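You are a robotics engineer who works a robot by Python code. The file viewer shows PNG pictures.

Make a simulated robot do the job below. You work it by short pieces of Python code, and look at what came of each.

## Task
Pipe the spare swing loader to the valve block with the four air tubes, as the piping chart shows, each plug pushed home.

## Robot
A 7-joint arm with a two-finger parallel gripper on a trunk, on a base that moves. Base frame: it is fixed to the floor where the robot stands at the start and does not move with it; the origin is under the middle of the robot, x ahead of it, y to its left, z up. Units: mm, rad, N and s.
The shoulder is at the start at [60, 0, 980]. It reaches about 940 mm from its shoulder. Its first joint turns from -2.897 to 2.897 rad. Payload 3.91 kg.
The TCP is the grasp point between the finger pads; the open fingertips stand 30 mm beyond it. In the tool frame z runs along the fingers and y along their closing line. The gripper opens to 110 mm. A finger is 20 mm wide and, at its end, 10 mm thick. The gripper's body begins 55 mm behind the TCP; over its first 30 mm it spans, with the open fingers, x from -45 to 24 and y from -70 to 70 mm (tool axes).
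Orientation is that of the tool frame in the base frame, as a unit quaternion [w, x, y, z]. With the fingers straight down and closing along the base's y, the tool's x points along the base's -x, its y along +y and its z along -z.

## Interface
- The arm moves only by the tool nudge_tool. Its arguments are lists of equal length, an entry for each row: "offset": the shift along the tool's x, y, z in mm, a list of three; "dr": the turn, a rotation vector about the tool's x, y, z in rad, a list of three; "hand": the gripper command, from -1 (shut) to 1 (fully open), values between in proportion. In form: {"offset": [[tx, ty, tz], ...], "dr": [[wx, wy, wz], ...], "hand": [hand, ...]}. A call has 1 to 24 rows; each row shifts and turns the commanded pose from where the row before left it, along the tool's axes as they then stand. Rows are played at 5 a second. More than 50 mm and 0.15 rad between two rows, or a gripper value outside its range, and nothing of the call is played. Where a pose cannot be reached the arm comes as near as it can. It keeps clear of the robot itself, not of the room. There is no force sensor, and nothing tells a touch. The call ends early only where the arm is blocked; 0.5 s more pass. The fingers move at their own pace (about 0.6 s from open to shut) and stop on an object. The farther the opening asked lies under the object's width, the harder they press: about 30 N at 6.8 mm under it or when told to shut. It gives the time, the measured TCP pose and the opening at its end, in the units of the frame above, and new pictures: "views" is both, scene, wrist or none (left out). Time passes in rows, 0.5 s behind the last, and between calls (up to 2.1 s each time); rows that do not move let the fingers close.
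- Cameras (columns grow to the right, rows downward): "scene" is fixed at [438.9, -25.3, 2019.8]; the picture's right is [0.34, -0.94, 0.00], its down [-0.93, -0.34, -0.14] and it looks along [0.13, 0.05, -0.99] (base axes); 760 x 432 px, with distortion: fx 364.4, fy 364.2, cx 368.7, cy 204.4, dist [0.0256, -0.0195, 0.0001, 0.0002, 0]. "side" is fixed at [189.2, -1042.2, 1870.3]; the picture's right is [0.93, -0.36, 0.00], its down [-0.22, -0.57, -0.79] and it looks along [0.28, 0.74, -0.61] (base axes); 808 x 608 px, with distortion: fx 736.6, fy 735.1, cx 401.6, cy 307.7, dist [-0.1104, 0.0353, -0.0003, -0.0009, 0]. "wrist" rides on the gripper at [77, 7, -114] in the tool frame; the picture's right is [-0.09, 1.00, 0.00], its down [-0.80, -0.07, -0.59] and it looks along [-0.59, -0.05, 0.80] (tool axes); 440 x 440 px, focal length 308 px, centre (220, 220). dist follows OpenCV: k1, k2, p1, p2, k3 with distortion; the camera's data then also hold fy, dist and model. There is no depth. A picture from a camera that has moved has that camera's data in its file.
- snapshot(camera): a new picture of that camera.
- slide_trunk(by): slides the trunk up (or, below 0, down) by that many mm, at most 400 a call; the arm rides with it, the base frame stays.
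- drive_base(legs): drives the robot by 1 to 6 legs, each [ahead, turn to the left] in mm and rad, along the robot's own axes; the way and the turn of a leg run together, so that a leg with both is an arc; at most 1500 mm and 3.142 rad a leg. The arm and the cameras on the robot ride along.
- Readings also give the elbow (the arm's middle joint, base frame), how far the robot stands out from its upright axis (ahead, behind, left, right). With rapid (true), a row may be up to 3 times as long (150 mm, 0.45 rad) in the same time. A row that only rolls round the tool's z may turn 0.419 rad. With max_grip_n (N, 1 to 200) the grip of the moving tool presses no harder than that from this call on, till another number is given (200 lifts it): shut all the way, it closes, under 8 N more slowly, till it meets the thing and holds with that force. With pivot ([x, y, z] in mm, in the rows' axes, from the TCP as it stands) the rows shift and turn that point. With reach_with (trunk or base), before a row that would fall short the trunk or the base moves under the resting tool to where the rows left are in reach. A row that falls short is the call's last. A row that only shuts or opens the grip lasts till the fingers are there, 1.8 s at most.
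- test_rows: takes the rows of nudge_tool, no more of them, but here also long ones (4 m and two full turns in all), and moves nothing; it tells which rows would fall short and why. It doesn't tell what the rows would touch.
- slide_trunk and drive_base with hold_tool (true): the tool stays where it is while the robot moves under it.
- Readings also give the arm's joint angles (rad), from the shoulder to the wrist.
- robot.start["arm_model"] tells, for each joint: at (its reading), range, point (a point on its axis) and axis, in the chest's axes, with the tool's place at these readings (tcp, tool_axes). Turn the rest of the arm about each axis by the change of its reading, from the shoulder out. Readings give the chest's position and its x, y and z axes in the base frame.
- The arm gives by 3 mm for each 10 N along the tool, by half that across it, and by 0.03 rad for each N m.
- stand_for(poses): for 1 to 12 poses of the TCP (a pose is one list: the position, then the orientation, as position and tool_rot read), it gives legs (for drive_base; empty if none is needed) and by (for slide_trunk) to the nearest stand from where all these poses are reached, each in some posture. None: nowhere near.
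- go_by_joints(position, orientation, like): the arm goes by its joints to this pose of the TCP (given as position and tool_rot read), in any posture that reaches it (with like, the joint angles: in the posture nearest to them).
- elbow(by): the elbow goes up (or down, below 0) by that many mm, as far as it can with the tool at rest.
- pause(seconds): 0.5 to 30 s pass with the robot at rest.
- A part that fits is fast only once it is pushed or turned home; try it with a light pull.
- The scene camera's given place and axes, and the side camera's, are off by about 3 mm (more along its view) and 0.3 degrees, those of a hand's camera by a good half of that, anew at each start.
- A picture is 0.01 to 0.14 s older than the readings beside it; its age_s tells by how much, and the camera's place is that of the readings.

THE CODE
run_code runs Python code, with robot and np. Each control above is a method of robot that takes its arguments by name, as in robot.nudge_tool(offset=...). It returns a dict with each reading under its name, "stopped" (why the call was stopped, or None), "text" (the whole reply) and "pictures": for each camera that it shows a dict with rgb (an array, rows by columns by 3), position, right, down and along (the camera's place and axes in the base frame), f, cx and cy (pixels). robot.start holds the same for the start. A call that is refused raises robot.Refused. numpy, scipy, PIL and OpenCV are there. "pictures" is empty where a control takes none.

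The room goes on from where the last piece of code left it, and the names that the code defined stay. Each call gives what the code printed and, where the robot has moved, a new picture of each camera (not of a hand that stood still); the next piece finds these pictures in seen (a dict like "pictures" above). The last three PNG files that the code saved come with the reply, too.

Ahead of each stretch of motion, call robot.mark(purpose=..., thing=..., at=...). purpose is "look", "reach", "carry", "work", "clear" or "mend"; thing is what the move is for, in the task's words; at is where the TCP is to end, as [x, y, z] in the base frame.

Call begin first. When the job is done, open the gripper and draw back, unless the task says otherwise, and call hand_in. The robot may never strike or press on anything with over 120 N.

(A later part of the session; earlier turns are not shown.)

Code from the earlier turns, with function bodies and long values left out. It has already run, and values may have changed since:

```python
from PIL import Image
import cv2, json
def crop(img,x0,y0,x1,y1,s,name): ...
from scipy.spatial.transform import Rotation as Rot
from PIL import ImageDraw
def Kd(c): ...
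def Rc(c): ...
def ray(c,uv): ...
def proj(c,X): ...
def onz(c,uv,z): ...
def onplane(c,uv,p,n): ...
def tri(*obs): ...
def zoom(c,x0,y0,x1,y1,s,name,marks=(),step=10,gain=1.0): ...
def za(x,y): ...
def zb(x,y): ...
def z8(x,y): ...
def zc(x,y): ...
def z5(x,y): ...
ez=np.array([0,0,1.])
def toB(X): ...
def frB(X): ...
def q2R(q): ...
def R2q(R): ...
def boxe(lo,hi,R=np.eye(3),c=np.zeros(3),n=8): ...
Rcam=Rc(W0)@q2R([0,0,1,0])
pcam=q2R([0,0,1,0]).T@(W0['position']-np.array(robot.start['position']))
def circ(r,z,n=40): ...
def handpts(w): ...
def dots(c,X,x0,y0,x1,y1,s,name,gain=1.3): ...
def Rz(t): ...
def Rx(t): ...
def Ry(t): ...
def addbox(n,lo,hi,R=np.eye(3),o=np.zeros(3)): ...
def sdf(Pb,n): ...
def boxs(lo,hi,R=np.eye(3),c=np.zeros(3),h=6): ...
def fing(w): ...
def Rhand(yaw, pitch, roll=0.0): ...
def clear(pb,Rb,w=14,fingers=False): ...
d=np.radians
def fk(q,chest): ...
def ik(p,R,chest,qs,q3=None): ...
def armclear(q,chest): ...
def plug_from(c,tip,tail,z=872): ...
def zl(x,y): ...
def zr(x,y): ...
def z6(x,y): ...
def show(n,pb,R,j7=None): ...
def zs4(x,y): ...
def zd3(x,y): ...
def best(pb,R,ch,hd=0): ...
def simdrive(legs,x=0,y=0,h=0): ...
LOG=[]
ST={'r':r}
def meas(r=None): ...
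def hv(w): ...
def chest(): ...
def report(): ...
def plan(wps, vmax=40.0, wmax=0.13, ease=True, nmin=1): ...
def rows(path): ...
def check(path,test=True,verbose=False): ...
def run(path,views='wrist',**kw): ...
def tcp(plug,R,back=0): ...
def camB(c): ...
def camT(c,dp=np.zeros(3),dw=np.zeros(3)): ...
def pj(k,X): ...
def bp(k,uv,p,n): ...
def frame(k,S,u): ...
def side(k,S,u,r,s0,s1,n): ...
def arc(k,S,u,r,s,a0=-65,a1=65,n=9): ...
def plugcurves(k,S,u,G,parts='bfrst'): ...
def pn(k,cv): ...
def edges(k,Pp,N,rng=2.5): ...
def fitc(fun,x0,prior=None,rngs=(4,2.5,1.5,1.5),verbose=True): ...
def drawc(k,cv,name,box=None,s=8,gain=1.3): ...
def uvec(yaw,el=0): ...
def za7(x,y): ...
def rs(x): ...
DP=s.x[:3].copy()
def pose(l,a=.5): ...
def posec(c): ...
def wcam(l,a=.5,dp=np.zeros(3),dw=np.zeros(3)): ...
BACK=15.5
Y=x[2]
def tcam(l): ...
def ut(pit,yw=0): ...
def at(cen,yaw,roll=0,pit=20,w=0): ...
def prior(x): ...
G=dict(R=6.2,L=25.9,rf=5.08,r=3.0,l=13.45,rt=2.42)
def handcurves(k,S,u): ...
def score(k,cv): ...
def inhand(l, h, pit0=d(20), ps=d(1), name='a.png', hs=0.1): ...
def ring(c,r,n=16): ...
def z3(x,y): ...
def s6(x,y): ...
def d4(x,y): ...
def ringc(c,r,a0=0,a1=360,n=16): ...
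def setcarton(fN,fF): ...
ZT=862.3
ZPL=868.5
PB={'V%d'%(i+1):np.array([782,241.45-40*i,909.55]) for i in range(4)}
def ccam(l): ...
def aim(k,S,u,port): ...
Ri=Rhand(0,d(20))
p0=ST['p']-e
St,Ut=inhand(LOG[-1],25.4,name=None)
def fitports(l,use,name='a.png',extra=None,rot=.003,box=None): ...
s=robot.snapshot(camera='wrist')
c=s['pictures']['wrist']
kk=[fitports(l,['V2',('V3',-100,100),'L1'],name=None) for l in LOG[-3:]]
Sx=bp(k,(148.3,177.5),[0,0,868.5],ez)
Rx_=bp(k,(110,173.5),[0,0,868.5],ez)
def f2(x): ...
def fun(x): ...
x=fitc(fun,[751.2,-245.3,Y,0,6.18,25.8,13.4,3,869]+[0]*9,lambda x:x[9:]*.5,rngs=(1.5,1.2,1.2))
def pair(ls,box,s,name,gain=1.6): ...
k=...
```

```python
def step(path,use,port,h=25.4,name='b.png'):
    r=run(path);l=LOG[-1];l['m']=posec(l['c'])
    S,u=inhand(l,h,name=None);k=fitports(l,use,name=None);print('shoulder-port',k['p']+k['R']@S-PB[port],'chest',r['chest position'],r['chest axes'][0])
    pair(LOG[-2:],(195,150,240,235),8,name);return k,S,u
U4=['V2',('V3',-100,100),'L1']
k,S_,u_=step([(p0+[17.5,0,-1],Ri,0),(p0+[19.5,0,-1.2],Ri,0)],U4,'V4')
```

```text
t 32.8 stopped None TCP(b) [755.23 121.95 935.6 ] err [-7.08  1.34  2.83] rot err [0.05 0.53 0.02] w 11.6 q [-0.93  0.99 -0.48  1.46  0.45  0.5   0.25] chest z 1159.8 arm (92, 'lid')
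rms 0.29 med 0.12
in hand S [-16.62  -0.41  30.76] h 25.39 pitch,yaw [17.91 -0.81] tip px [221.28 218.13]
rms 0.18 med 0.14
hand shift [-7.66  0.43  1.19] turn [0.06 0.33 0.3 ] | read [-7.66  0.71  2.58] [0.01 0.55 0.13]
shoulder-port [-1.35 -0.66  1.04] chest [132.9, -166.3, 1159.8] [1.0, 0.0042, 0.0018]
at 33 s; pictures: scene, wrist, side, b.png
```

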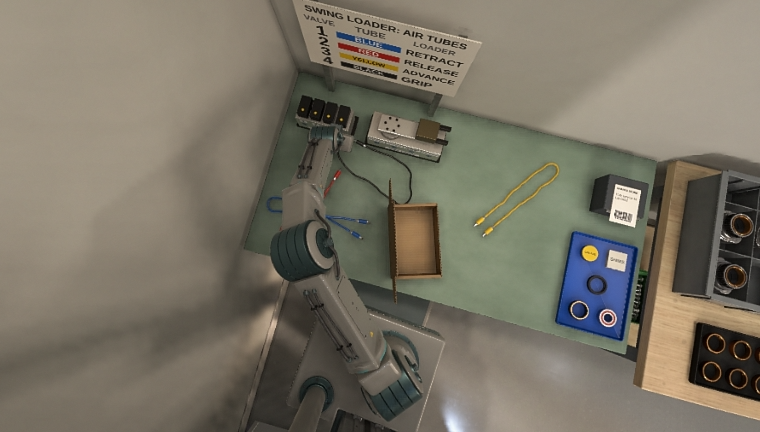

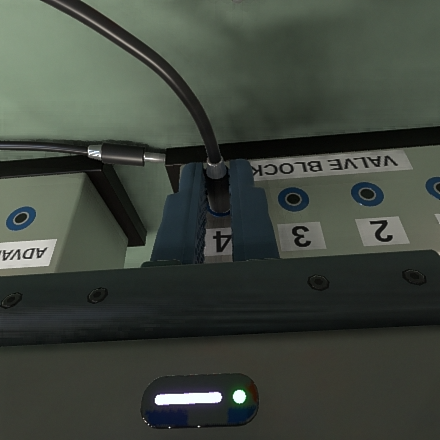

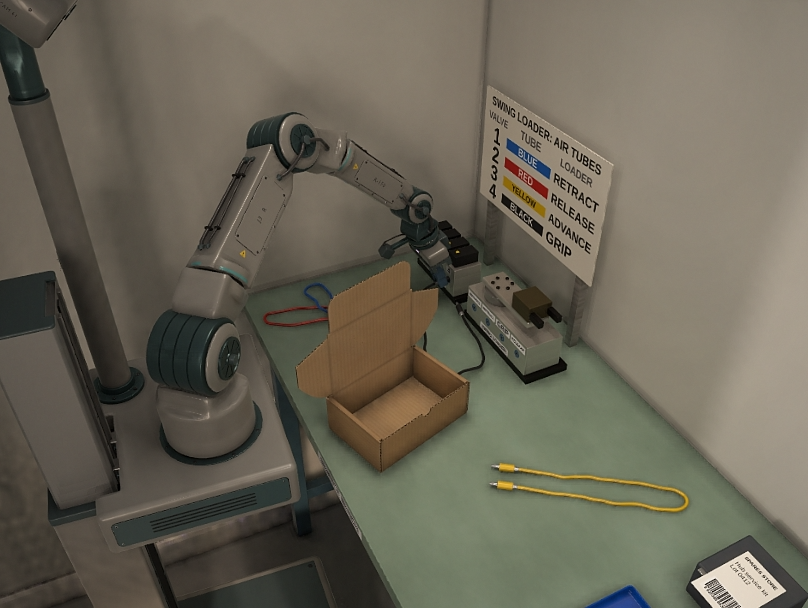

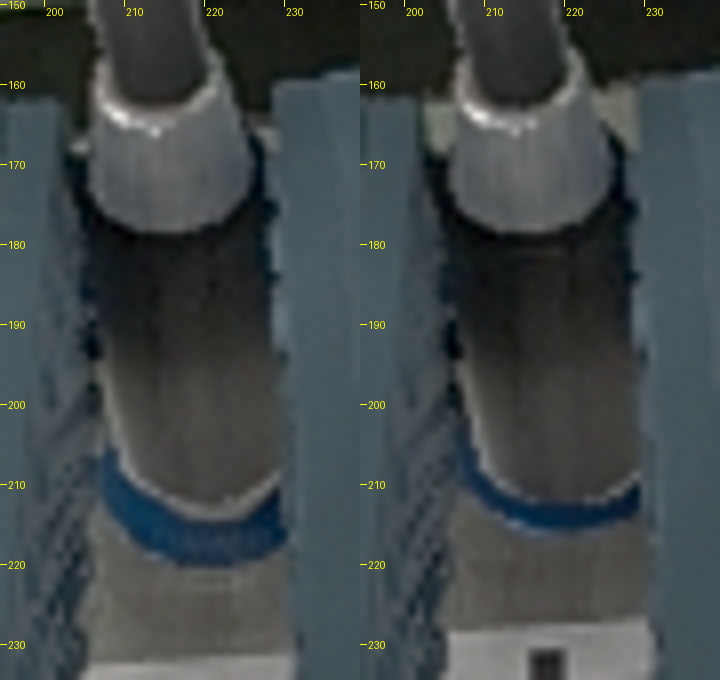

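```python
k,S_,u_=step([(p0+[21.5,0,-1.2],Ri,0),(p0+[23.5,0,-1.2],Ri,0)],U4,'V4')
```

```text
t 33.3 stopped None TCP(b) [755.45 122.13 935.8 ] err [-10.86   1.52   3.03] rot err [-0.04  0.98  0.01] w 11.6 q [-0.93  1.   -0.49  1.45  0.45  0.51  0.25] chest z 1159.9 arm (92, 'lid')
rms 0.24 med 0.13
in hand S [-16.58  -0.46  30.78] h 25.40 pitch,yaw [17.99 -0.94] tip px [221.14 218.04]
rms 0.17 med 0.11
hand shift [-11.39   0.68   1.41] turn [-0.06  0.72  0.2 ] | read [-11.17   0.87   2.02] [-0.06  0.94  0.02]
shoulder-port [-1.26 -0.56  1.05] chest [131.5, -168.4, 1159.9] [1.0, 0.0044, 0.0027]
at 33 s; pictures: scene, wrist, side, b.png
```

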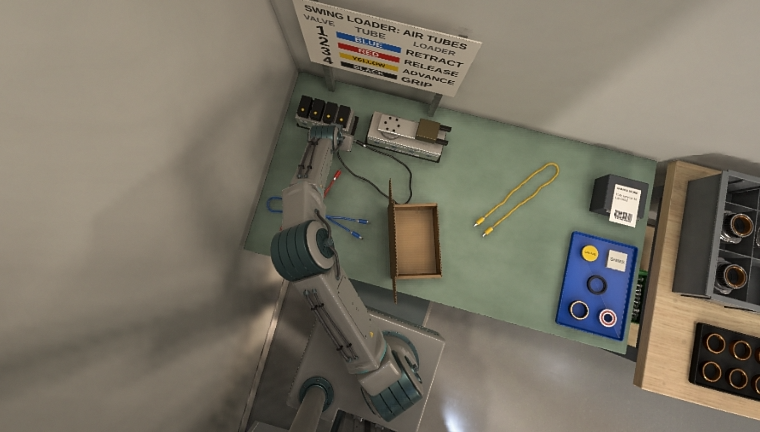

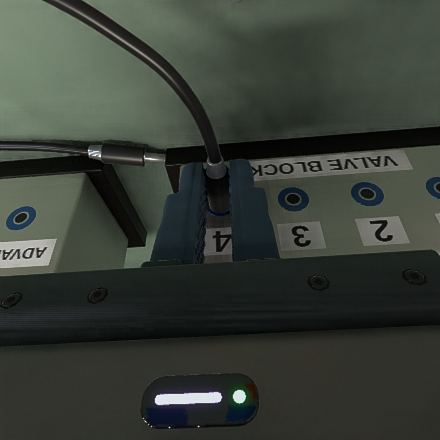

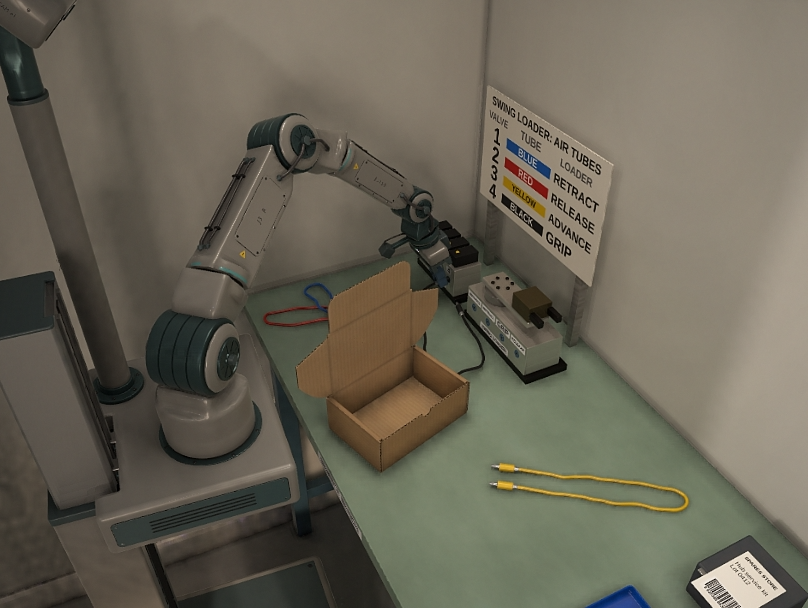

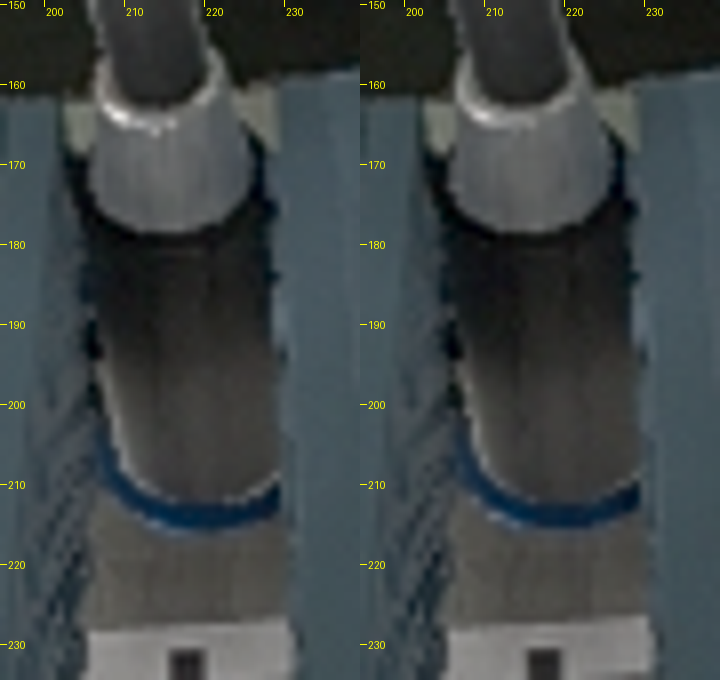

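```python
k,S_,u_=step([(p0+[17,0,-.3],Ri,0),(p0+[12.5,0,.6],Ri,0),(p0+[9.8,0,.8],Ri,0)],U4,'V4')
```

```text
t 34.3 stopped None TCP(b) [754.91 121.77 935.2 ] err [2.31 1.16 0.43] rot err [ 0.34 -0.2   0.2 ] w 11.6 q [-0.93  0.98 -0.48  1.48  0.45  0.47  0.24] chest z 1159.3 arm (93, 'lid')
rms 0.27 med 0.13
in hand S [-16.61  -0.24  30.71] h 25.36 pitch,yaw [17.85 -0.33] tip px [221.75 218.16]
rms 0.17 med 0.11
hand shift [ 1.76  0.28 -1.14] turn [ 0.33 -0.27  0.52] | read [ 1.88  0.45 -0.33] [ 0.34 -0.16  0.25]
shoulder-port [-1.41 -0.44  1.03] chest [134.4, -166.1, 1159.3] [1.0, 0.0031, -0.0003]
at 34 s; pictures: scene, wrist, side, b.png
```

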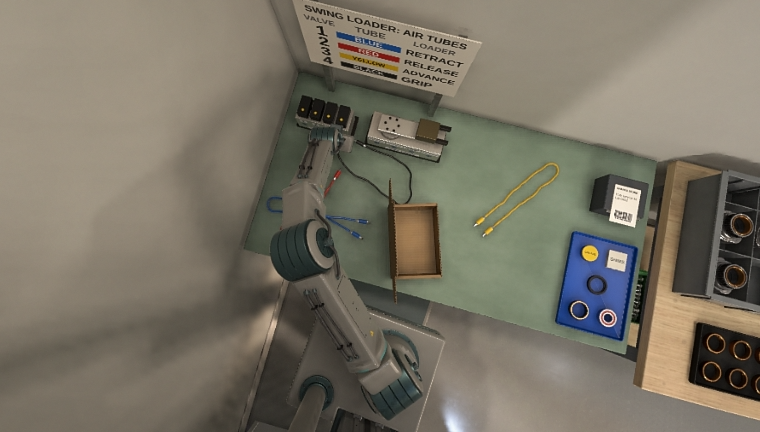

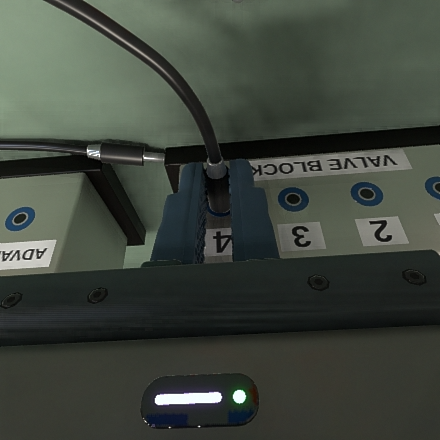

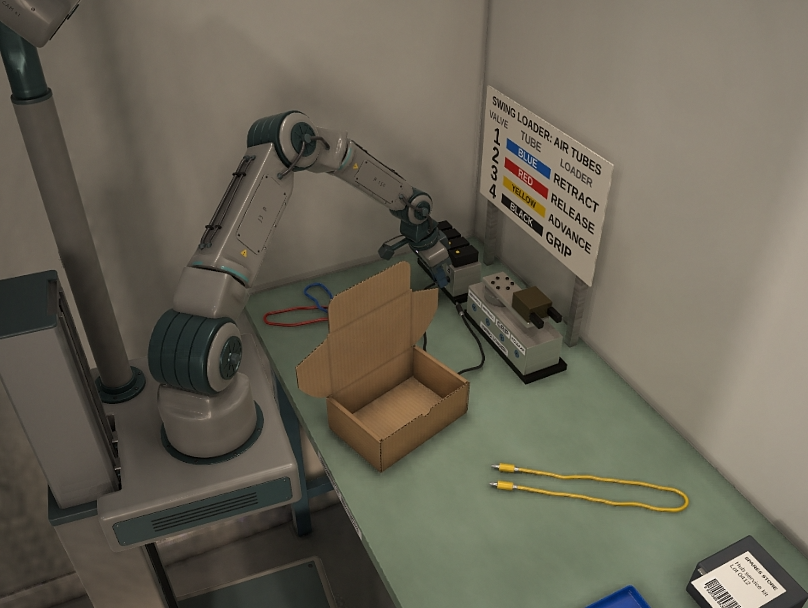

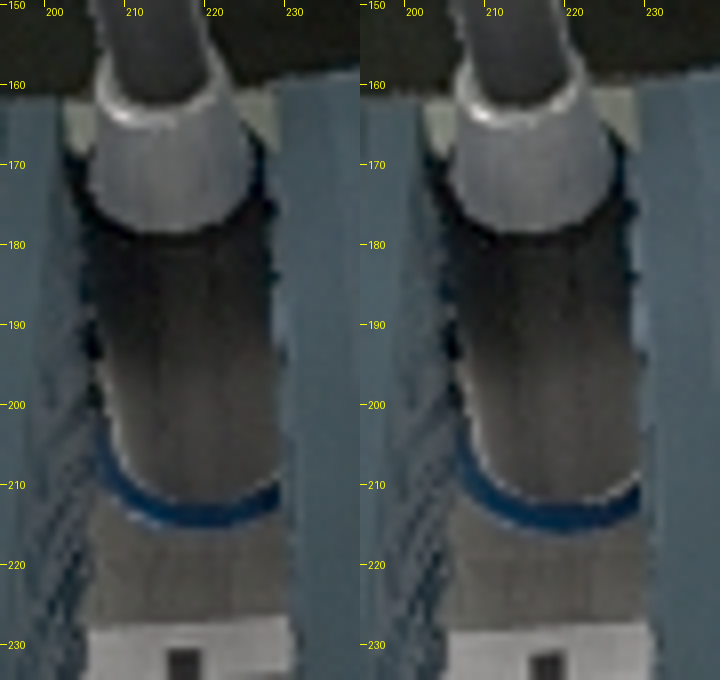

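```python
S2=seen['scene'];D2=seen['side']
zoom(S2,320,130,440,250,9,'a.png',gain=1.3)
zoom(D2,410,280,510,390,8,'b.png',gain=1.5)
kw=k
def s9(x,y): return (320+x/9-.5,130+y/9-.5)
def pts_(c,a,b): return toB(tri((c[0],a),(c[1],b))[0])
```

```text
at 34 s; pictures: a.png, b.png
```

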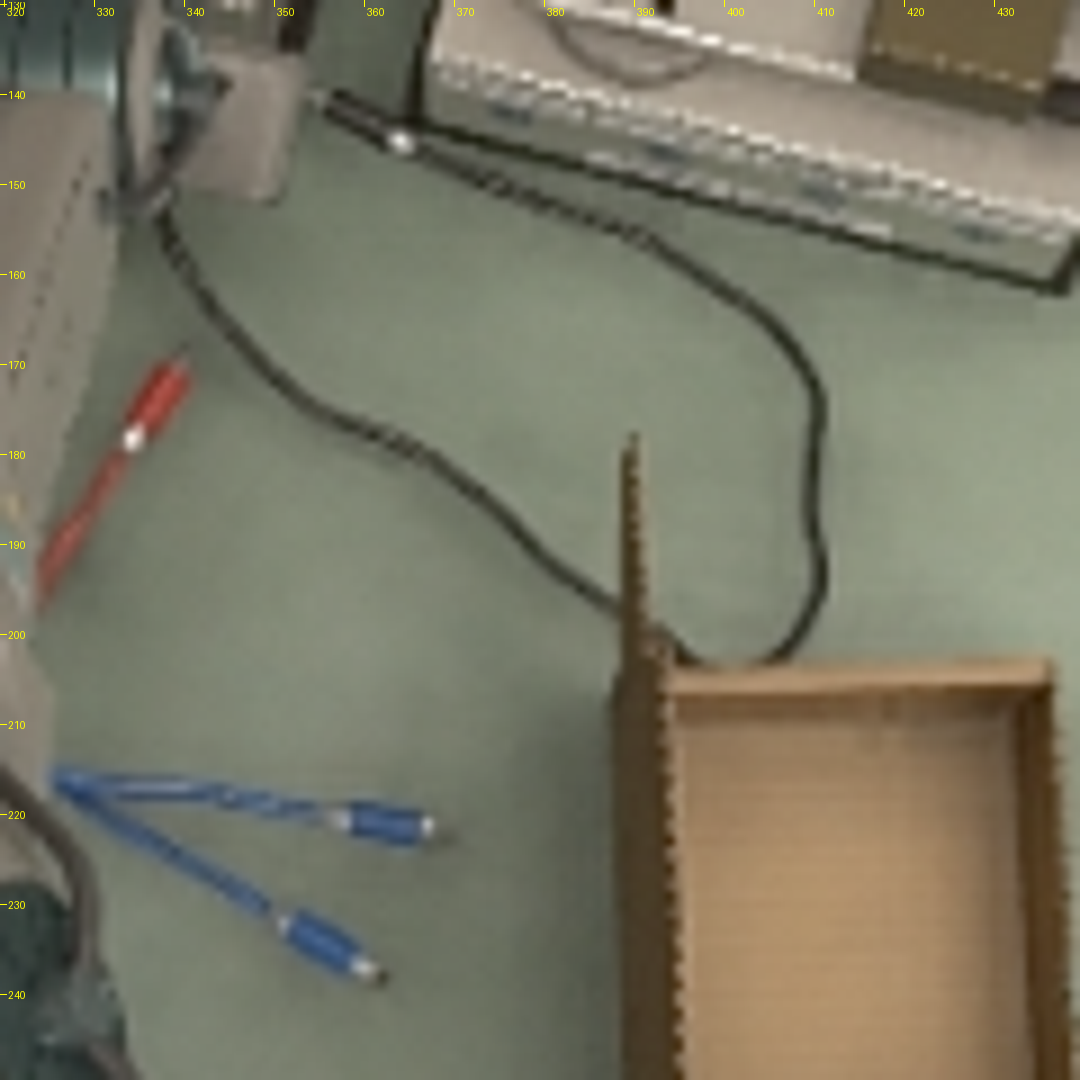

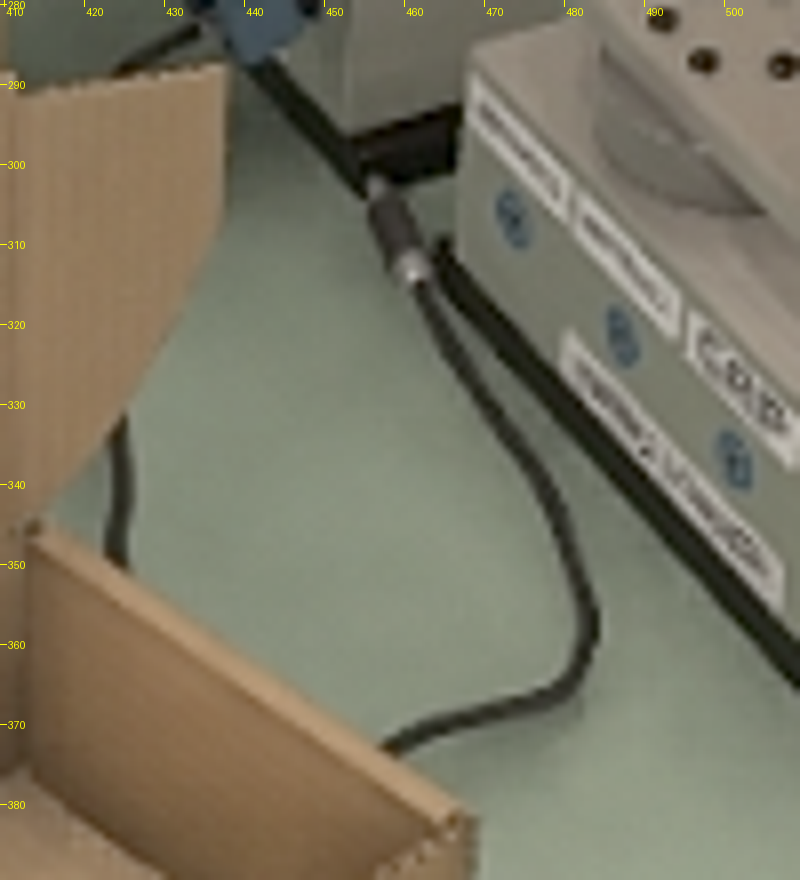

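```python
fN=toB(onz(S2,(394,303),1050));fF=toB(onz(S2,s9(632,432),1051));print(fN,fF);setcarton(fN,fF)
ZP=25.8
def fitplug(k,uvS,yaw,parts='bfrst',z=None,name='a.png',s0=7,el=0.):
    z=ZPL if z is None else z;S=bp(k,uvS,[0,0,z],ez);g=dict(G,s0=s0)
    c=[(score(k,plugcurves(k,S+np.r_[da,db,0],uvec(yaw+dy),g,parts)),da,db,dy) for da in np.arange(-4,4.1,1) for db in np.arange(-4,4.1,1) for dy in d([-8,-4,0,4,8])]
    _,da,db,dy=max(c)
    x=fitc(lambda x:[(k,plugcurves(k,np.r_[x[:2],z],uvec(x[2],el),g,parts))],[S[0]+da,S[1]+db,yaw+dy],rngs=(2,1.5,1.2))
    x2=fitc(lambda y:[(k,plugcurves(k,y[:3],uvec(y[3],y[4]),g,parts))],[x[0],x[1],z,x[2],el],lambda y:np.array([(y[4]-el)*2]),rngs=(1.5,1.2),verbose=False)
    print('shoulder',x[:2],'yaw %.1f'%np.degrees(x[2]),'| free',x2[:3],np.degrees(x2[3:]))
    if name: drawc(k,plugcurves(k,np.r_[x[:2],z],uvec(x[2],el),g,parts),name,s=6)
    return np.r_[x[:2],z],x[2]
l=[l for l in LOG if abs(l['p'][2]-958.1)<1][0];k=wcam(l)
Sr=bp(k,z3(566,738),[0,0,ZPL],ez);print(Sr,bp(k,z3(793,803),[0,0,ZPL],ez))
Yr=d(-19.3);Rg=Rhand(Yr,d(20));cen=Sr-BACK*uvec(Yr);pg=tcp(cen,Rg)
pn_=p0+[12,0,.3]
robot.mark(purpose="clear",thing="black air tube's plug in valve port 4",at=frB(pn_-Ri@[0,0,45]).round().tolist())
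run([(pn_,Ri,0),(pn_,Ri,26)],views=None)
robot.mark(purpose="reach",thing="red air tube's first plug",at=frB(pg).round().tolist())
path=plan([(pn_-Ri@[0,0,38],Ri,26),(tcp(cen,Rg,75)+[22,-5,0],Rhand(d(-12),d(20)),28),(tcp(cen,Rg,30),Rg,30)],vmax=25);check(path,test=False)
r=run(path);LOG[-1]['m']=posec(LOG[-1]['c']);k=wcam(LOG[-1])
Sr,Yr=fitplug(k,pj(k,Sr)[0],Yr)
```

```text
[ 337.22 -157.78 1050.  ] [ 655.11  -64.83 1051.  ]
[686.79 139.53 868.5 ] [671.63 100.85 868.5 ]
t 35.1 stopped None TCP(b) [755.17 121.25 934.5 ] err [0.36 0.64 0.23] rot err [ 0.06  0.39 -0.08] w 26.4 q [-0.93  0.98 -0.48  1.47  0.45  0.48  0.25] chest z 1160.1 arm (87, 'lid')
8 rows; hand (np.float64(13.0), 'valve') 0 arm (92, 'lid') q end [-1.27  1.   -0.68  1.67  0.52  0.49  0.7 ]
t 37.1 stopped None TCP(b) [654.53 154.53 920.1 ] err [ 0.38  3.57 -0.83] rot err [ 0.02 -0.2  -0.02] w 30.5 q [-1.28  1.   -0.69  1.67  0.53  0.49  0.7 ] chest z 1159.7 arm (115, 'wallL')
rms 0.24 med 0.12
shoulder [685.47 139.5 ] yaw -19.7 | free [685.09 139.67 868.74] [-19.64  -0.57]
at 37 s; pictures: scene, wrist, side, a.png
```

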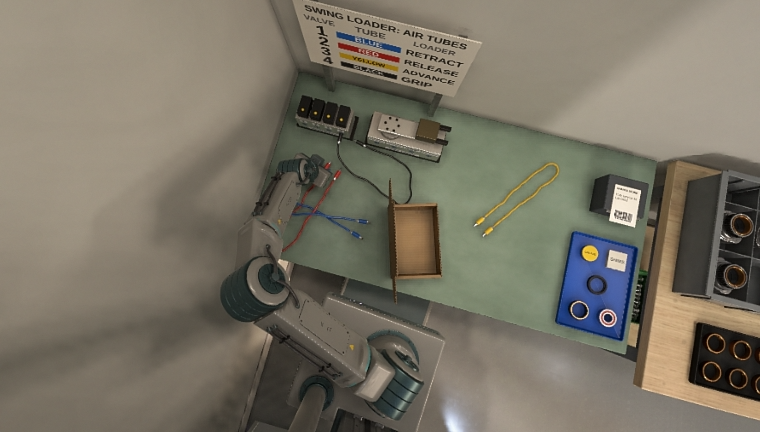

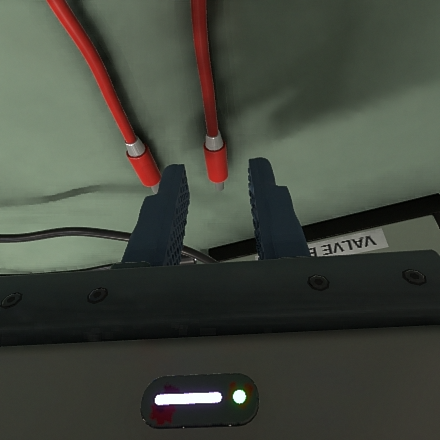

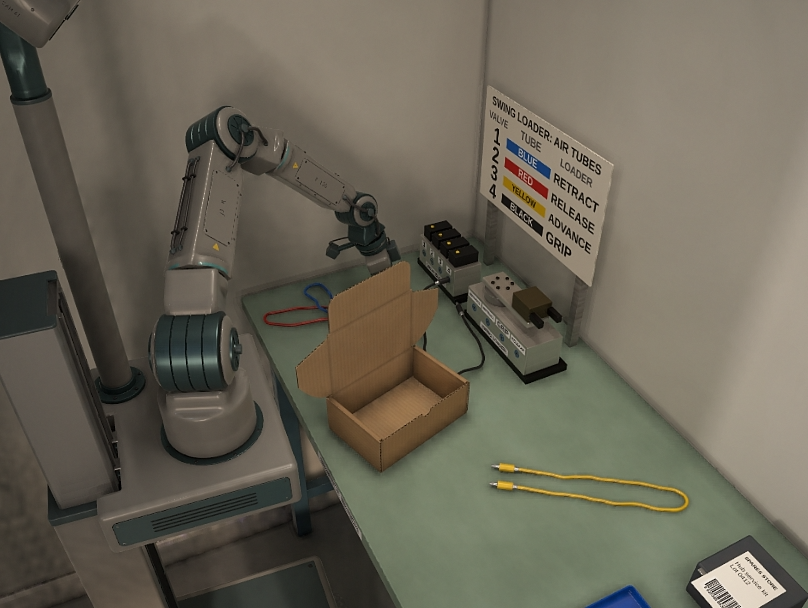

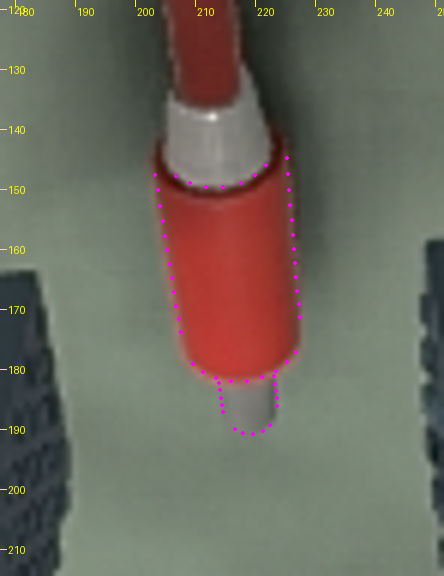

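```python
ZP=25.3;BACK=16.5
def grasp(S,Y,k,w=28,pit=20,vmax=12):
    Rg=Rhand(Y,d(pit));pg=tcp(S-BACK*uvec(Y),Rg)-(k['p']-ST['p'])*[1,1,0]
    path=plan([(pg,Rg,w)],vmax=vmax)+[(pg,Rg,0)]
    r=run(path);LOG[-1]['m']=posec(LOG[-1]['c']);return pg,Rg
def preins(port,S,u,roll=0,gap=6,pit=20):
    R=Rhand(0,d(pit),d(roll));return PB[port]-[gap,0,0]-R@(S+G['l']*u),R
pg,Rg=grasp(Sr,Yr,k)
St,Ut=inhand(LOG[-1],25.4,name='b.png')
assert 10<ST['r']['grip_width']<12.5
p1,Ri=preins('V2',St,Ut)
robot.mark(purpose="carry",thing="red air tube's first plug to valve port 2",at=frB(p1).round().tolist())
path=plan([(pg+[4,2,22],Rg,0),(p1+[-32,-10,2],Rhand(d(-3),d(20)),0),(p1+[-10,0,0],Ri,0),(p1,Ri,0)],vmax=20);check(path,test=False)
r=run(path);LOG[-1]['m']=posec(LOG[-1]['c'])
St,Ut=inhand(LOG[-1],25.4,name=None)
U2=[('V1',-100,100),('V3',80,280)]
k=fitports(LOG[-1],U2+[('V2',40,170)],extra=lambda k:[ringc(PB['V2'],3.3)],box=(60,150,380,270));e=aim(k,St,Ut,'V2')
```

```text
t 38.7 stopped None TCP(b) [662.22 148.42 891.8 ] err [ 0.15  1.41 -0.47] rot err [-0.1  -0.06 -0.16] w 11.2 q [-1.24  1.05 -0.65  1.64  0.55  0.46  0.69] chest z 1159.7 arm (115, 'flaps')
rms 0.24 med 0.11
in hand S [-14.59  -0.11  30.74] h 25.40 pitch,yaw [20.12 -0.26] tip px [221.69 214.59]
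7 rows; hand (np.float64(26.0), 'valve') 6 arm (88, 'wallL') q end [-1.07  1.08 -0.56  1.31  0.45  0.6   0.41]
t 40.6 stopped None TCP(b) [739.62 202.35 931.7 ] err [ 1.29  0.74 -1.78] rot err [-0.08  0.06  0.01] w 11.2 q [-1.06  1.07 -0.55  1.31  0.43  0.6   0.42] chest z 1159.7 arm (90, 'wallL')
rms 0.32 med 0.21
in hand S [-14.7   -0.05  30.59] h 25.36 pitch,yaw [19.61 -0.11] tip px [221.87 215.04]
rms 0.14 med 0.08
hand shift [ 0.41 -1.06 -2.02] turn [-0.27  0.18  0.14] | read [ 0.62 -0.37 -1.19] [-0.15  0.15  0.  ]
tip-port [-5.61 -0.99 -1.84] axis yaw,elev [0.03 0.2 ]
at 41 s; pictures: scene, wrist, side, b.png, a.png
```

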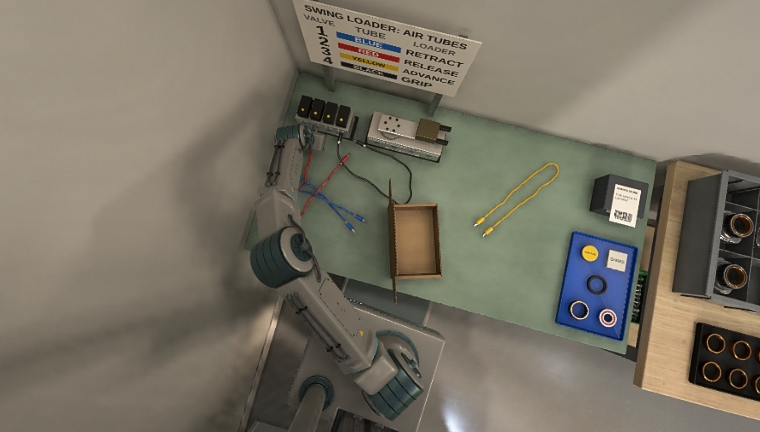

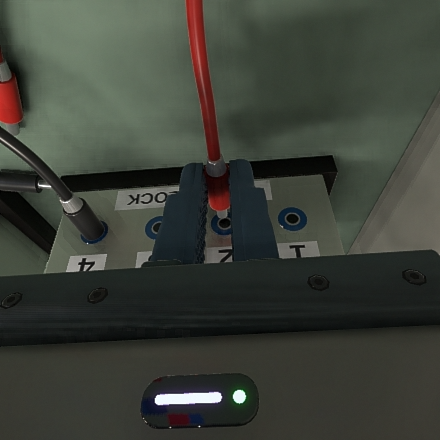

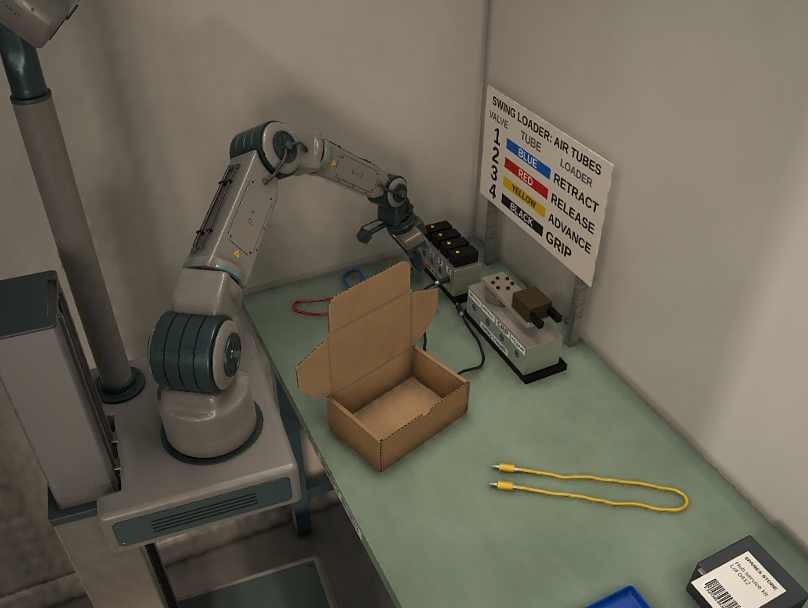

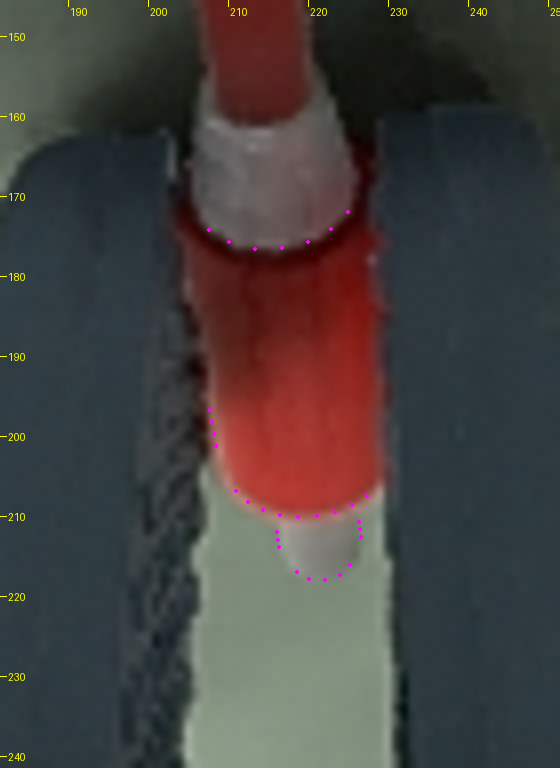

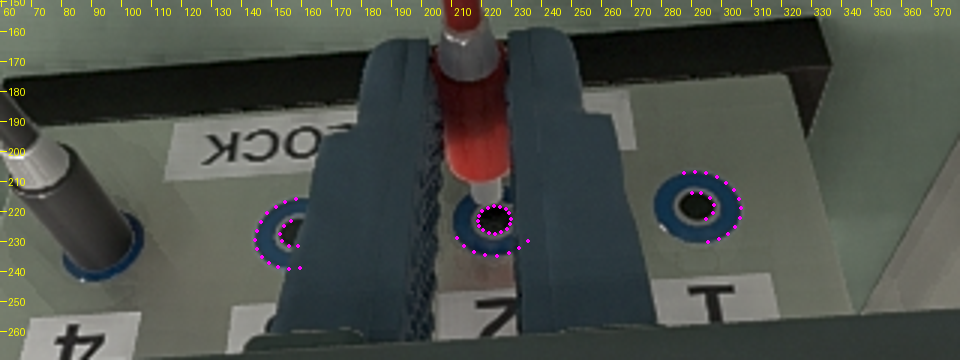

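```python
def look(use,port,h=25.4,pit0=d(20)):
    l=LOG[-1];l['m']=posec(l['c']);S,u=inhand(l,h,pit0=pit0,name=None);k=fitports(l,use,name=None)
    e=k['p']+k['R']@S-PB[port];print('   >>> shoulder-port',e);return e
def insert(port,e,Ri,use,thing,h=25.4):
    up=Ri@[0,0,-1];up[0]=0;up/=np.linalg.norm(up)     # the hand's "up" across the plug axis
    p0=ST['p']-e+0.4*up+[0,0,0]
    robot.mark(purpose="work",thing=thing,at=frB(p0+[12.2,0,0]).round().tolist())
    run([(p0+[s,0,0],Ri,0) for s in (min(-2.5,e[0]+3),-.5,2,4.5,7)])
    e1=look(use,port,h)
    if e1[0]<-11.5 or np.linalg.norm(e1[1:])>2.5: print('NOT STARTED');return p0,False
    run([(p0+[s,0,0]-z*up,Ri,0) for s,z in ((10,.3),(13,.6),(16,.9),(19,1),(21.5,1),(23,1))])
    e2=look(use,port,h)
    if e2[0]<-2.3: print('NOT HOME');pair(LOG[-2:],(195,150,240,235),8,'b.png');return p0,False
    run([(p0+[s,0,0]-z*up,Ri,0) for s,z in ((17,.5),(12.5,0),(9.6,-.2))])
    e3=look(use,port,h);pair(LOG[-3:],(195,150,240,235),8,'b.png')
    return p0,abs(e3[0]-e2[0])<.8
p0,okk=insert('V2',e,Ri,U2,"red air tube's plug into valve port 2");print(okk)
```

```text
t 42.2 stopped None TCP(b) [749.13 203.21 936.6 ] err [-1.81  0.6   0.88] rot err [-0.37  0.41 -0.28] w 11.2 q [-1.04  1.09 -0.55  1.26  0.43  0.64  0.43] chest z 1159.7 arm (89, 'wallL')
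rms 0.42 med 0.2
in hand S [-15.25  -0.17  30.33] h 25.41 pitch,yaw [17.86 -0.52] tip px [221.6  216.67]
rms 0.12 med 0.1
hand shift [-1.38 -0.76 -0.83] turn [-0.46  0.48 -0.09] | read [-1.79 -0.6  -0.06] [-0.33  0.48 -0.2 ]
   >>> shoulder-port [-7.94 -0.01  1.85]
t 43.7 stopped None TCP(b) [756.   201.39 935.3 ] err [-10.94  -1.21   0.58] rot err [-0.54  1.48 -0.32] w 11.2 q [-1.01  1.11 -0.54  1.2   0.42  0.68  0.43] chest z 1159.8 arm (88, 'wallL')
rms 0.28 med 0.11
in hand S [-14.59  -0.26  29.7 ] h 25.38 pitch,yaw [16.51 -0.7 ] tip px [221.3  216.84]
rms 0.13 med 0.08
hand shift [-10.21  -0.64  -0.01] turn [-0.64  1.5  -0.17] | read [-10.84  -1.12   0.77] [-0.55  1.52 -0.27]
   >>> shoulder-port [-2.01 -0.07  1.63]
t 44.6 stopped None TCP(b) [754.75 202.11 935.3 ] err [ 1.22 -0.5  -0.62] rot err [ 0.15 -0.2  -0.06] w 11.2 q [-1.03  1.09 -0.54  1.25  0.42  0.62  0.42] chest z 1158.9 arm (88, 'lid')
rms 0.26 med 0.12
in hand S [-14.68  -0.22  30.1 ] h 25.41 pitch,yaw [17.73 -0.75] tip px [221.34 216.17]
rms 0.13 med 0.09
hand shift [ 2.41 -1.21 -1.73] turn [ 0.01 -0.22  0.18] | read [ 1.82 -1.28 -0.46] [ 0.14 -0.23  0.03]
   >>> shoulder-port [-1.88 -0.19  1.47]
True
at 45 s; pictures: scene, wrist, side, b.png
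```

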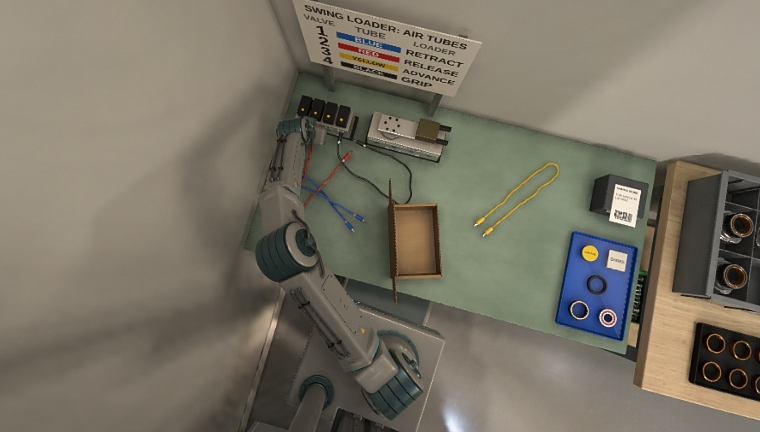

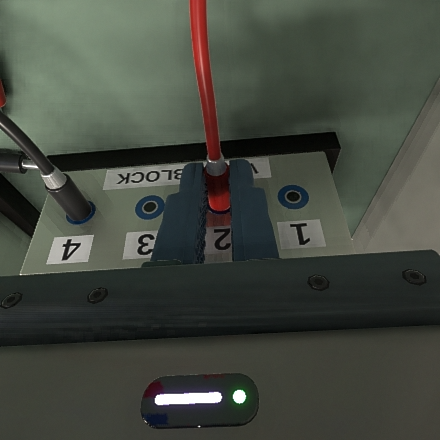

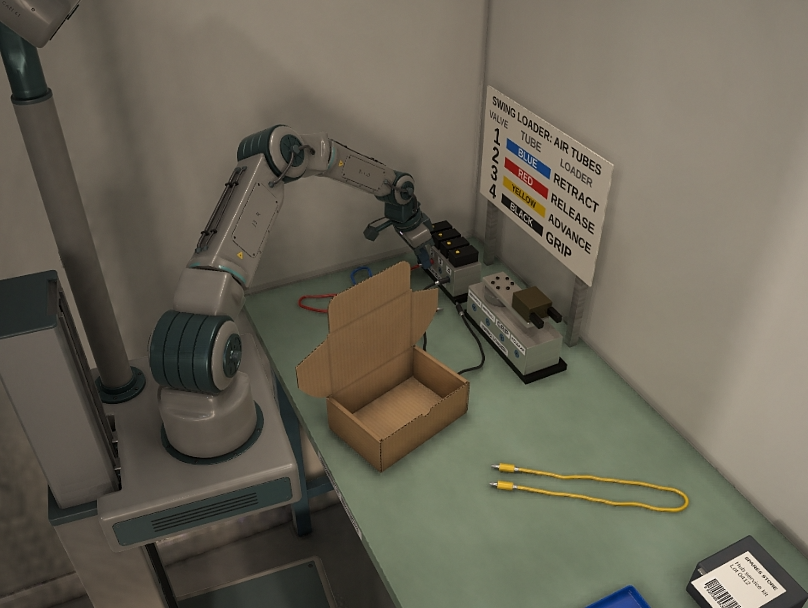

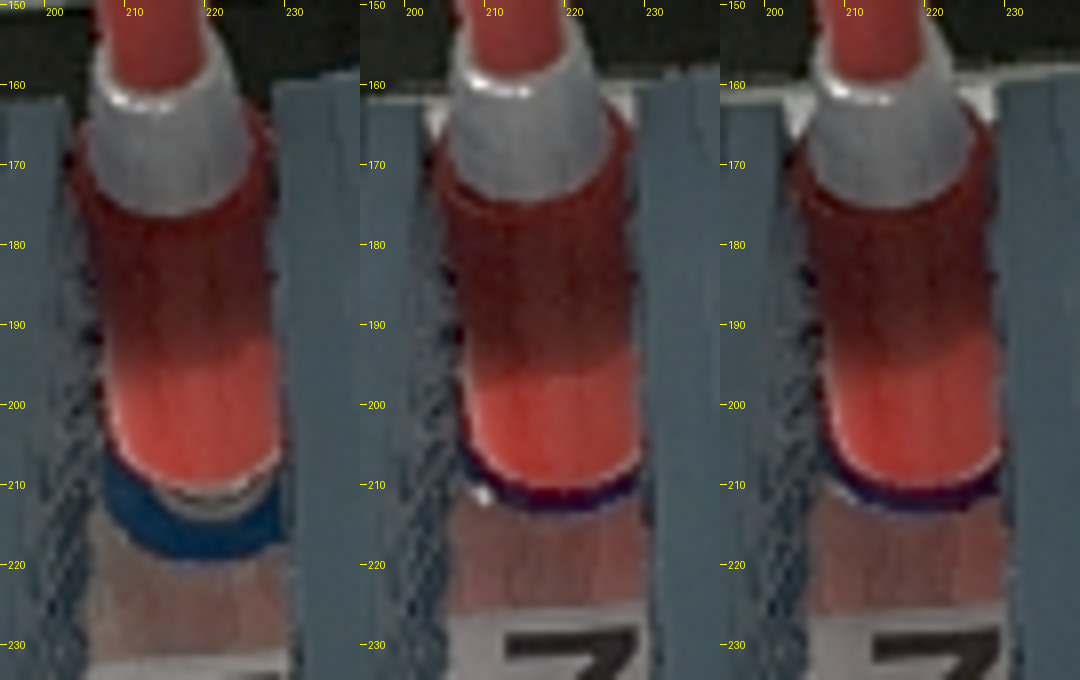

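```python
def ortho(c,name,a0=400,a1=860,b0=-300,b1=340,s=2,z=870,gain=1.3):
    bb,aa=np.meshgrid(np.arange(b1,b0,-1/s),np.arange(a1,a0,-1/s))
    X=frB(np.c_[aa.ravel(),bb.ravel(),np.full(aa.size,z)]);K,dd_=Kd(c);Y=(X-c['position'])@Rc(c).T;x=Y[:,:2]/Y[:,2:];r2=(x**2).sum(1)
    x=x*(1+dd_[0]*r2+dd_[1]*r2**2)[:,None];u=(x[:,0]*K[0,0]+K[0,2]).reshape(aa.shape);v=(x[:,1]*K[1,1]+K[1,2]).reshape(aa.shape)
    im=cv2.remap(c['rgb'],u.astype('f4'),v.astype('f4'),cv2.INTER_CUBIC);im=np.clip(255*(im/255.)**(1/gain),0,255).astype('u1');im=Image.fromarray(im);dr=ImageDraw.Draw(im)
    for b in range(-(-b0//50)*50,b1,50):
        dr.text(((b1-b)*s+2,2),str(b),fill=(255,255,0))
        for a in range(-(-a0//50)*50,a1,50): dr.line([(b1-b)*s-2,(a1-a)*s,(b1-b)*s+2,(a1-a)*s],fill=(255,255,255));dr.line([(b1-b)*s,(a1-a)*s-2,(b1-b)*s,(a1-a)*s+2],fill=(255,255,255))
    for a in range(-(-a0//50)*50,a1,50): dr.text((2,(a1-a)*s-5),str(a),fill=(255,255,0))
    im.save(name)
ortho(seen['scene'],'a.png',b0=-260)
```

```text
at 45 s; pictures: a.png
```

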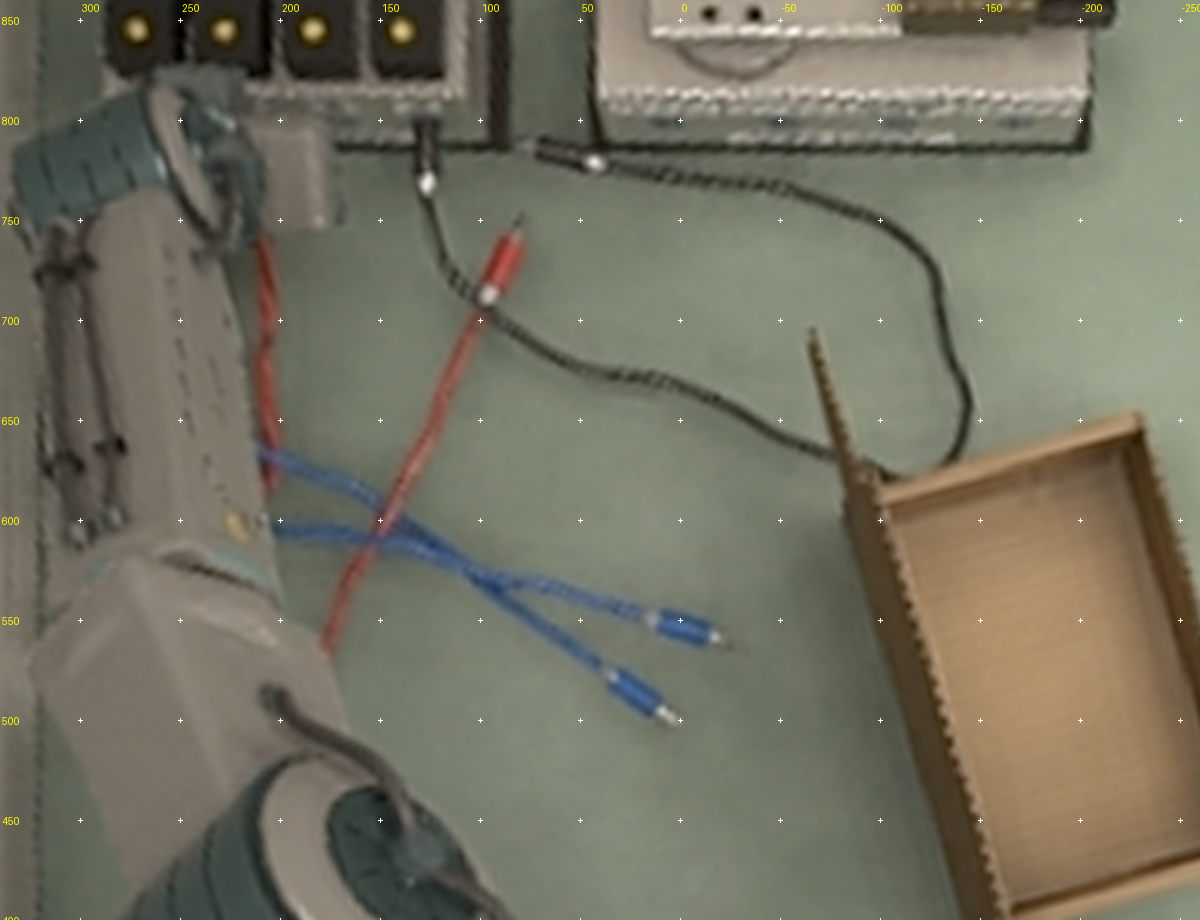

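```python
l=[l for l in LOG if abs(l['p'][2]-958.1)<1][0];k=fitports(l,['V1','V2','V3','L1'],name=None)
for n,uv in [('loader top-left',z3(993,91)),('loader bottom-left',z3(952,330)),('loader top edge',z3(1300,75)),('valve bottom-left',z3(70,400))]: print(n,bp(k,uv,[782,0,0],[1,0,0]))
k=fitports(LOG[-4],U2,name=None);
for n,uv in [('valve right edge',(46.5,272)),('valve right bottom',(65,190))]: print(n,bp(k,uv,[782,0,0],[1,0,0]))
addbox('loader',[782,-195,ZT],[864,38,945]);addbox('lplate',[779,-204,ZT],[872,45,875])
addbox('swing',[798,-164,945],[851,9,982]);addbox('head',[798,-165,975],[851,-104,1017]);addbox('jaws',[798,-198,985],[851,-160,1006])
addbox('valve',[782,96,ZT],[853,267,950]);addbox('coils',[783,101,945],[848,259,981]);addbox('vplate',[779,88,ZT],[860,274,875])
res=[]
cenb=np.array([777.3,61.6,ZPL]);ub=uvec(d(79))
for flip in (0,180):
  out=[]
  for yw in (71,75,79,83,87):
    for pit in (-5,0,3,6,9,12):
      for rol in (0,5,8,11):
        for sh in (-4,-2,0,2):
            R=Rhand(d(yw+flip),d(pit),d(-rol if flip==0 else rol));p=tcp(cenb+sh*ub,R)
            c=clear(p,R,22,True);out.append((c,yw,pit,rol,sh))
  out.sort(reverse=True);print(flip);[print('  ',o) for o in out[:6]]
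  print('  roll<=5',[o for o in out if o[3]<=5][:2],'roll 8',[o for o in out if o[3]==8][:2])
```

```text
rms 0.13 med 0.07
hand shift [-0.47 -0.55  0.42] turn [ 0.08 -0.09 -0.1 ] | read [-0.74 -0.51  0.78] [ 0.08 -0.27 -0.16]
loader top-left [782.    35.46 946.48]
loader bottom-left [782.    34.83 876.65]
loader top edge [782.   -37.87 945.38]
valve bottom-left [782.   265.38 876.91]
rms 0.14 med 0.08
hand shift [ 0.4  -1.01 -2.07] turn [-0.29  0.14  0.1 ] | read [ 0.62 -0.37 -1.19] [-0.15  0.15  0.  ]
valve right edge [782.    99.04 935.01]
valve right bottom [782.    94.14 874.6 ]
0
   ((np.float64(3.6), 'loader'), 83, 6, 11, 0)
   ((np.float64(3.5), 'loader'), 87, 6, 11, 0)
   ((np.float64(3.0), 'loader'), 87, 6, 8, 0)
   ((np.float64(3.0), 'loader'), 83, 6, 8, 0)
   ((np.float64(2.9), 'coils'), 79, 6, 11, 2)
   ((np.float64(2.8), 'lplate'), 79, 6, 11, 0)
  roll<=5 [((np.float64(2.4), 'loader'), 75, 6, 5, 2), ((np.float64(2.2), 'coils'), 79, 6, 5, 2)] roll 8 [((np.float64(3.0), 'loader'), 87, 6, 8, 0), ((np.float64(3.0), 'loader'), 83, 6, 8, 0)]
180
   ((np.float64(6.5), 'loader'), 87, 0, 11, 2)
   ((np.float64(6.0), 'lplate'), 83, 0, 11, 2)
   ((np.float64(6.0), 'loader'), 83, 0, 8, 2)
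   ((np.float64(5.6), 'loader'), 87, 0, 8, 2)
   ((np.float64(5.5), 'lplate'), 87, 0, 11, 0)
   ((np.float64(5.5), 'lplate'), 87, 0, 8, 0)
  roll<=5 [((np.float64(5.3), 'lplate'), 87, 3, 5, 0), ((np.float64(5.0), 'loader'), 87, 3, 0, 0)] roll 8 [((np.float64(6.0), 'loader'), 83, 0, 8, 2), ((np.float64(5.6), 'loader'), 87, 0, 8, 2)]
at 45 s; pictures: none, as the robot has not moved
```

```python
def release(p0,Ri,thing,w=26):
    pn_=p0+[11.7,0,0];robot.mark(purpose="clear",thing=thing,at=frB(pn_-Ri@[0,0,40]).round().tolist())
    return pn_,[(pn_,Ri,0),(pn_,Ri,w),(pn_,Ri,w)]
pn_,rel=release(p0,Ri,"red air tube's plug in valve port 2");run(rel[:2],views=None)
Rg=Rhand(d(82),d(6),d(-8));pg=cenb-Rg@[0,0,26]
robot.mark(purpose="reach",thing="black air tube's second plug",at=frB(pg).round().tolist())
path=plan([(pn_-Ri@[0,0,40],Ri,26),(np.array([735,130,985.]),Rhand(d(35),d(14),d(-3)),24),(pg-Rg@[0,0,70]-[8,0,0],Rhand(d(78),d(7),d(-8)),21),(pg-Rg@[0,0,30],Rg,21)],vmax=25);check(path,test=False)
r=run(path);LOG[-1]['m']=posec(LOG[-1]['c']);k=wcam(LOG[-1])
ZPL=867.5
Sb,Yb=fitplug(k,pj(k,[779.8,74.4,ZPL])[0],d(79),parts='bfr',name=None)
zoom(LOG[-1]['c'],100,40,340,270,4,'a.png',gain=1.5,step=20,marks=pj(k,np.array([Sb,[779,45,875],[779,88,875],[782,35.5,946],[782,35.5,876],[782,97,876]])))
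```

```text
t 45.3 stopped None TCP(b) [755.24 201.96 934.4 ] err [-0.39 -0.64 -1.32] rot err [ 0.02 -0.17  0.02] w 26.5 q [-1.03  1.09 -0.54  1.25  0.42  0.62  0.42] chest z 1158.9 arm (88, 'lid')
15 rows; hand (np.float64(1.8), 'loader') 13 arm (52, 'lid') q end [-0.48  0.95 -0.02  1.42  0.07  0.6  -1.11]
t 48.7 stopped None TCP(b) [770.45  57.34 923.3 ] err [ 1.64  0.46 -0.35] rot err [ 0.12 -0.07  0.13] w 21.2 q [-0.48  0.95 -0.02  1.42  0.07  0.59 -1.12] chest z 1159.7 arm (52, 'lid')
rms 0.36 med 0.18
shoulder [782.92  72.13] yaw 74.8 | free [782.76  71.83 868.21] [74.82  0.66]
at 49 s; pictures: scene, wrist, side, a.png
```

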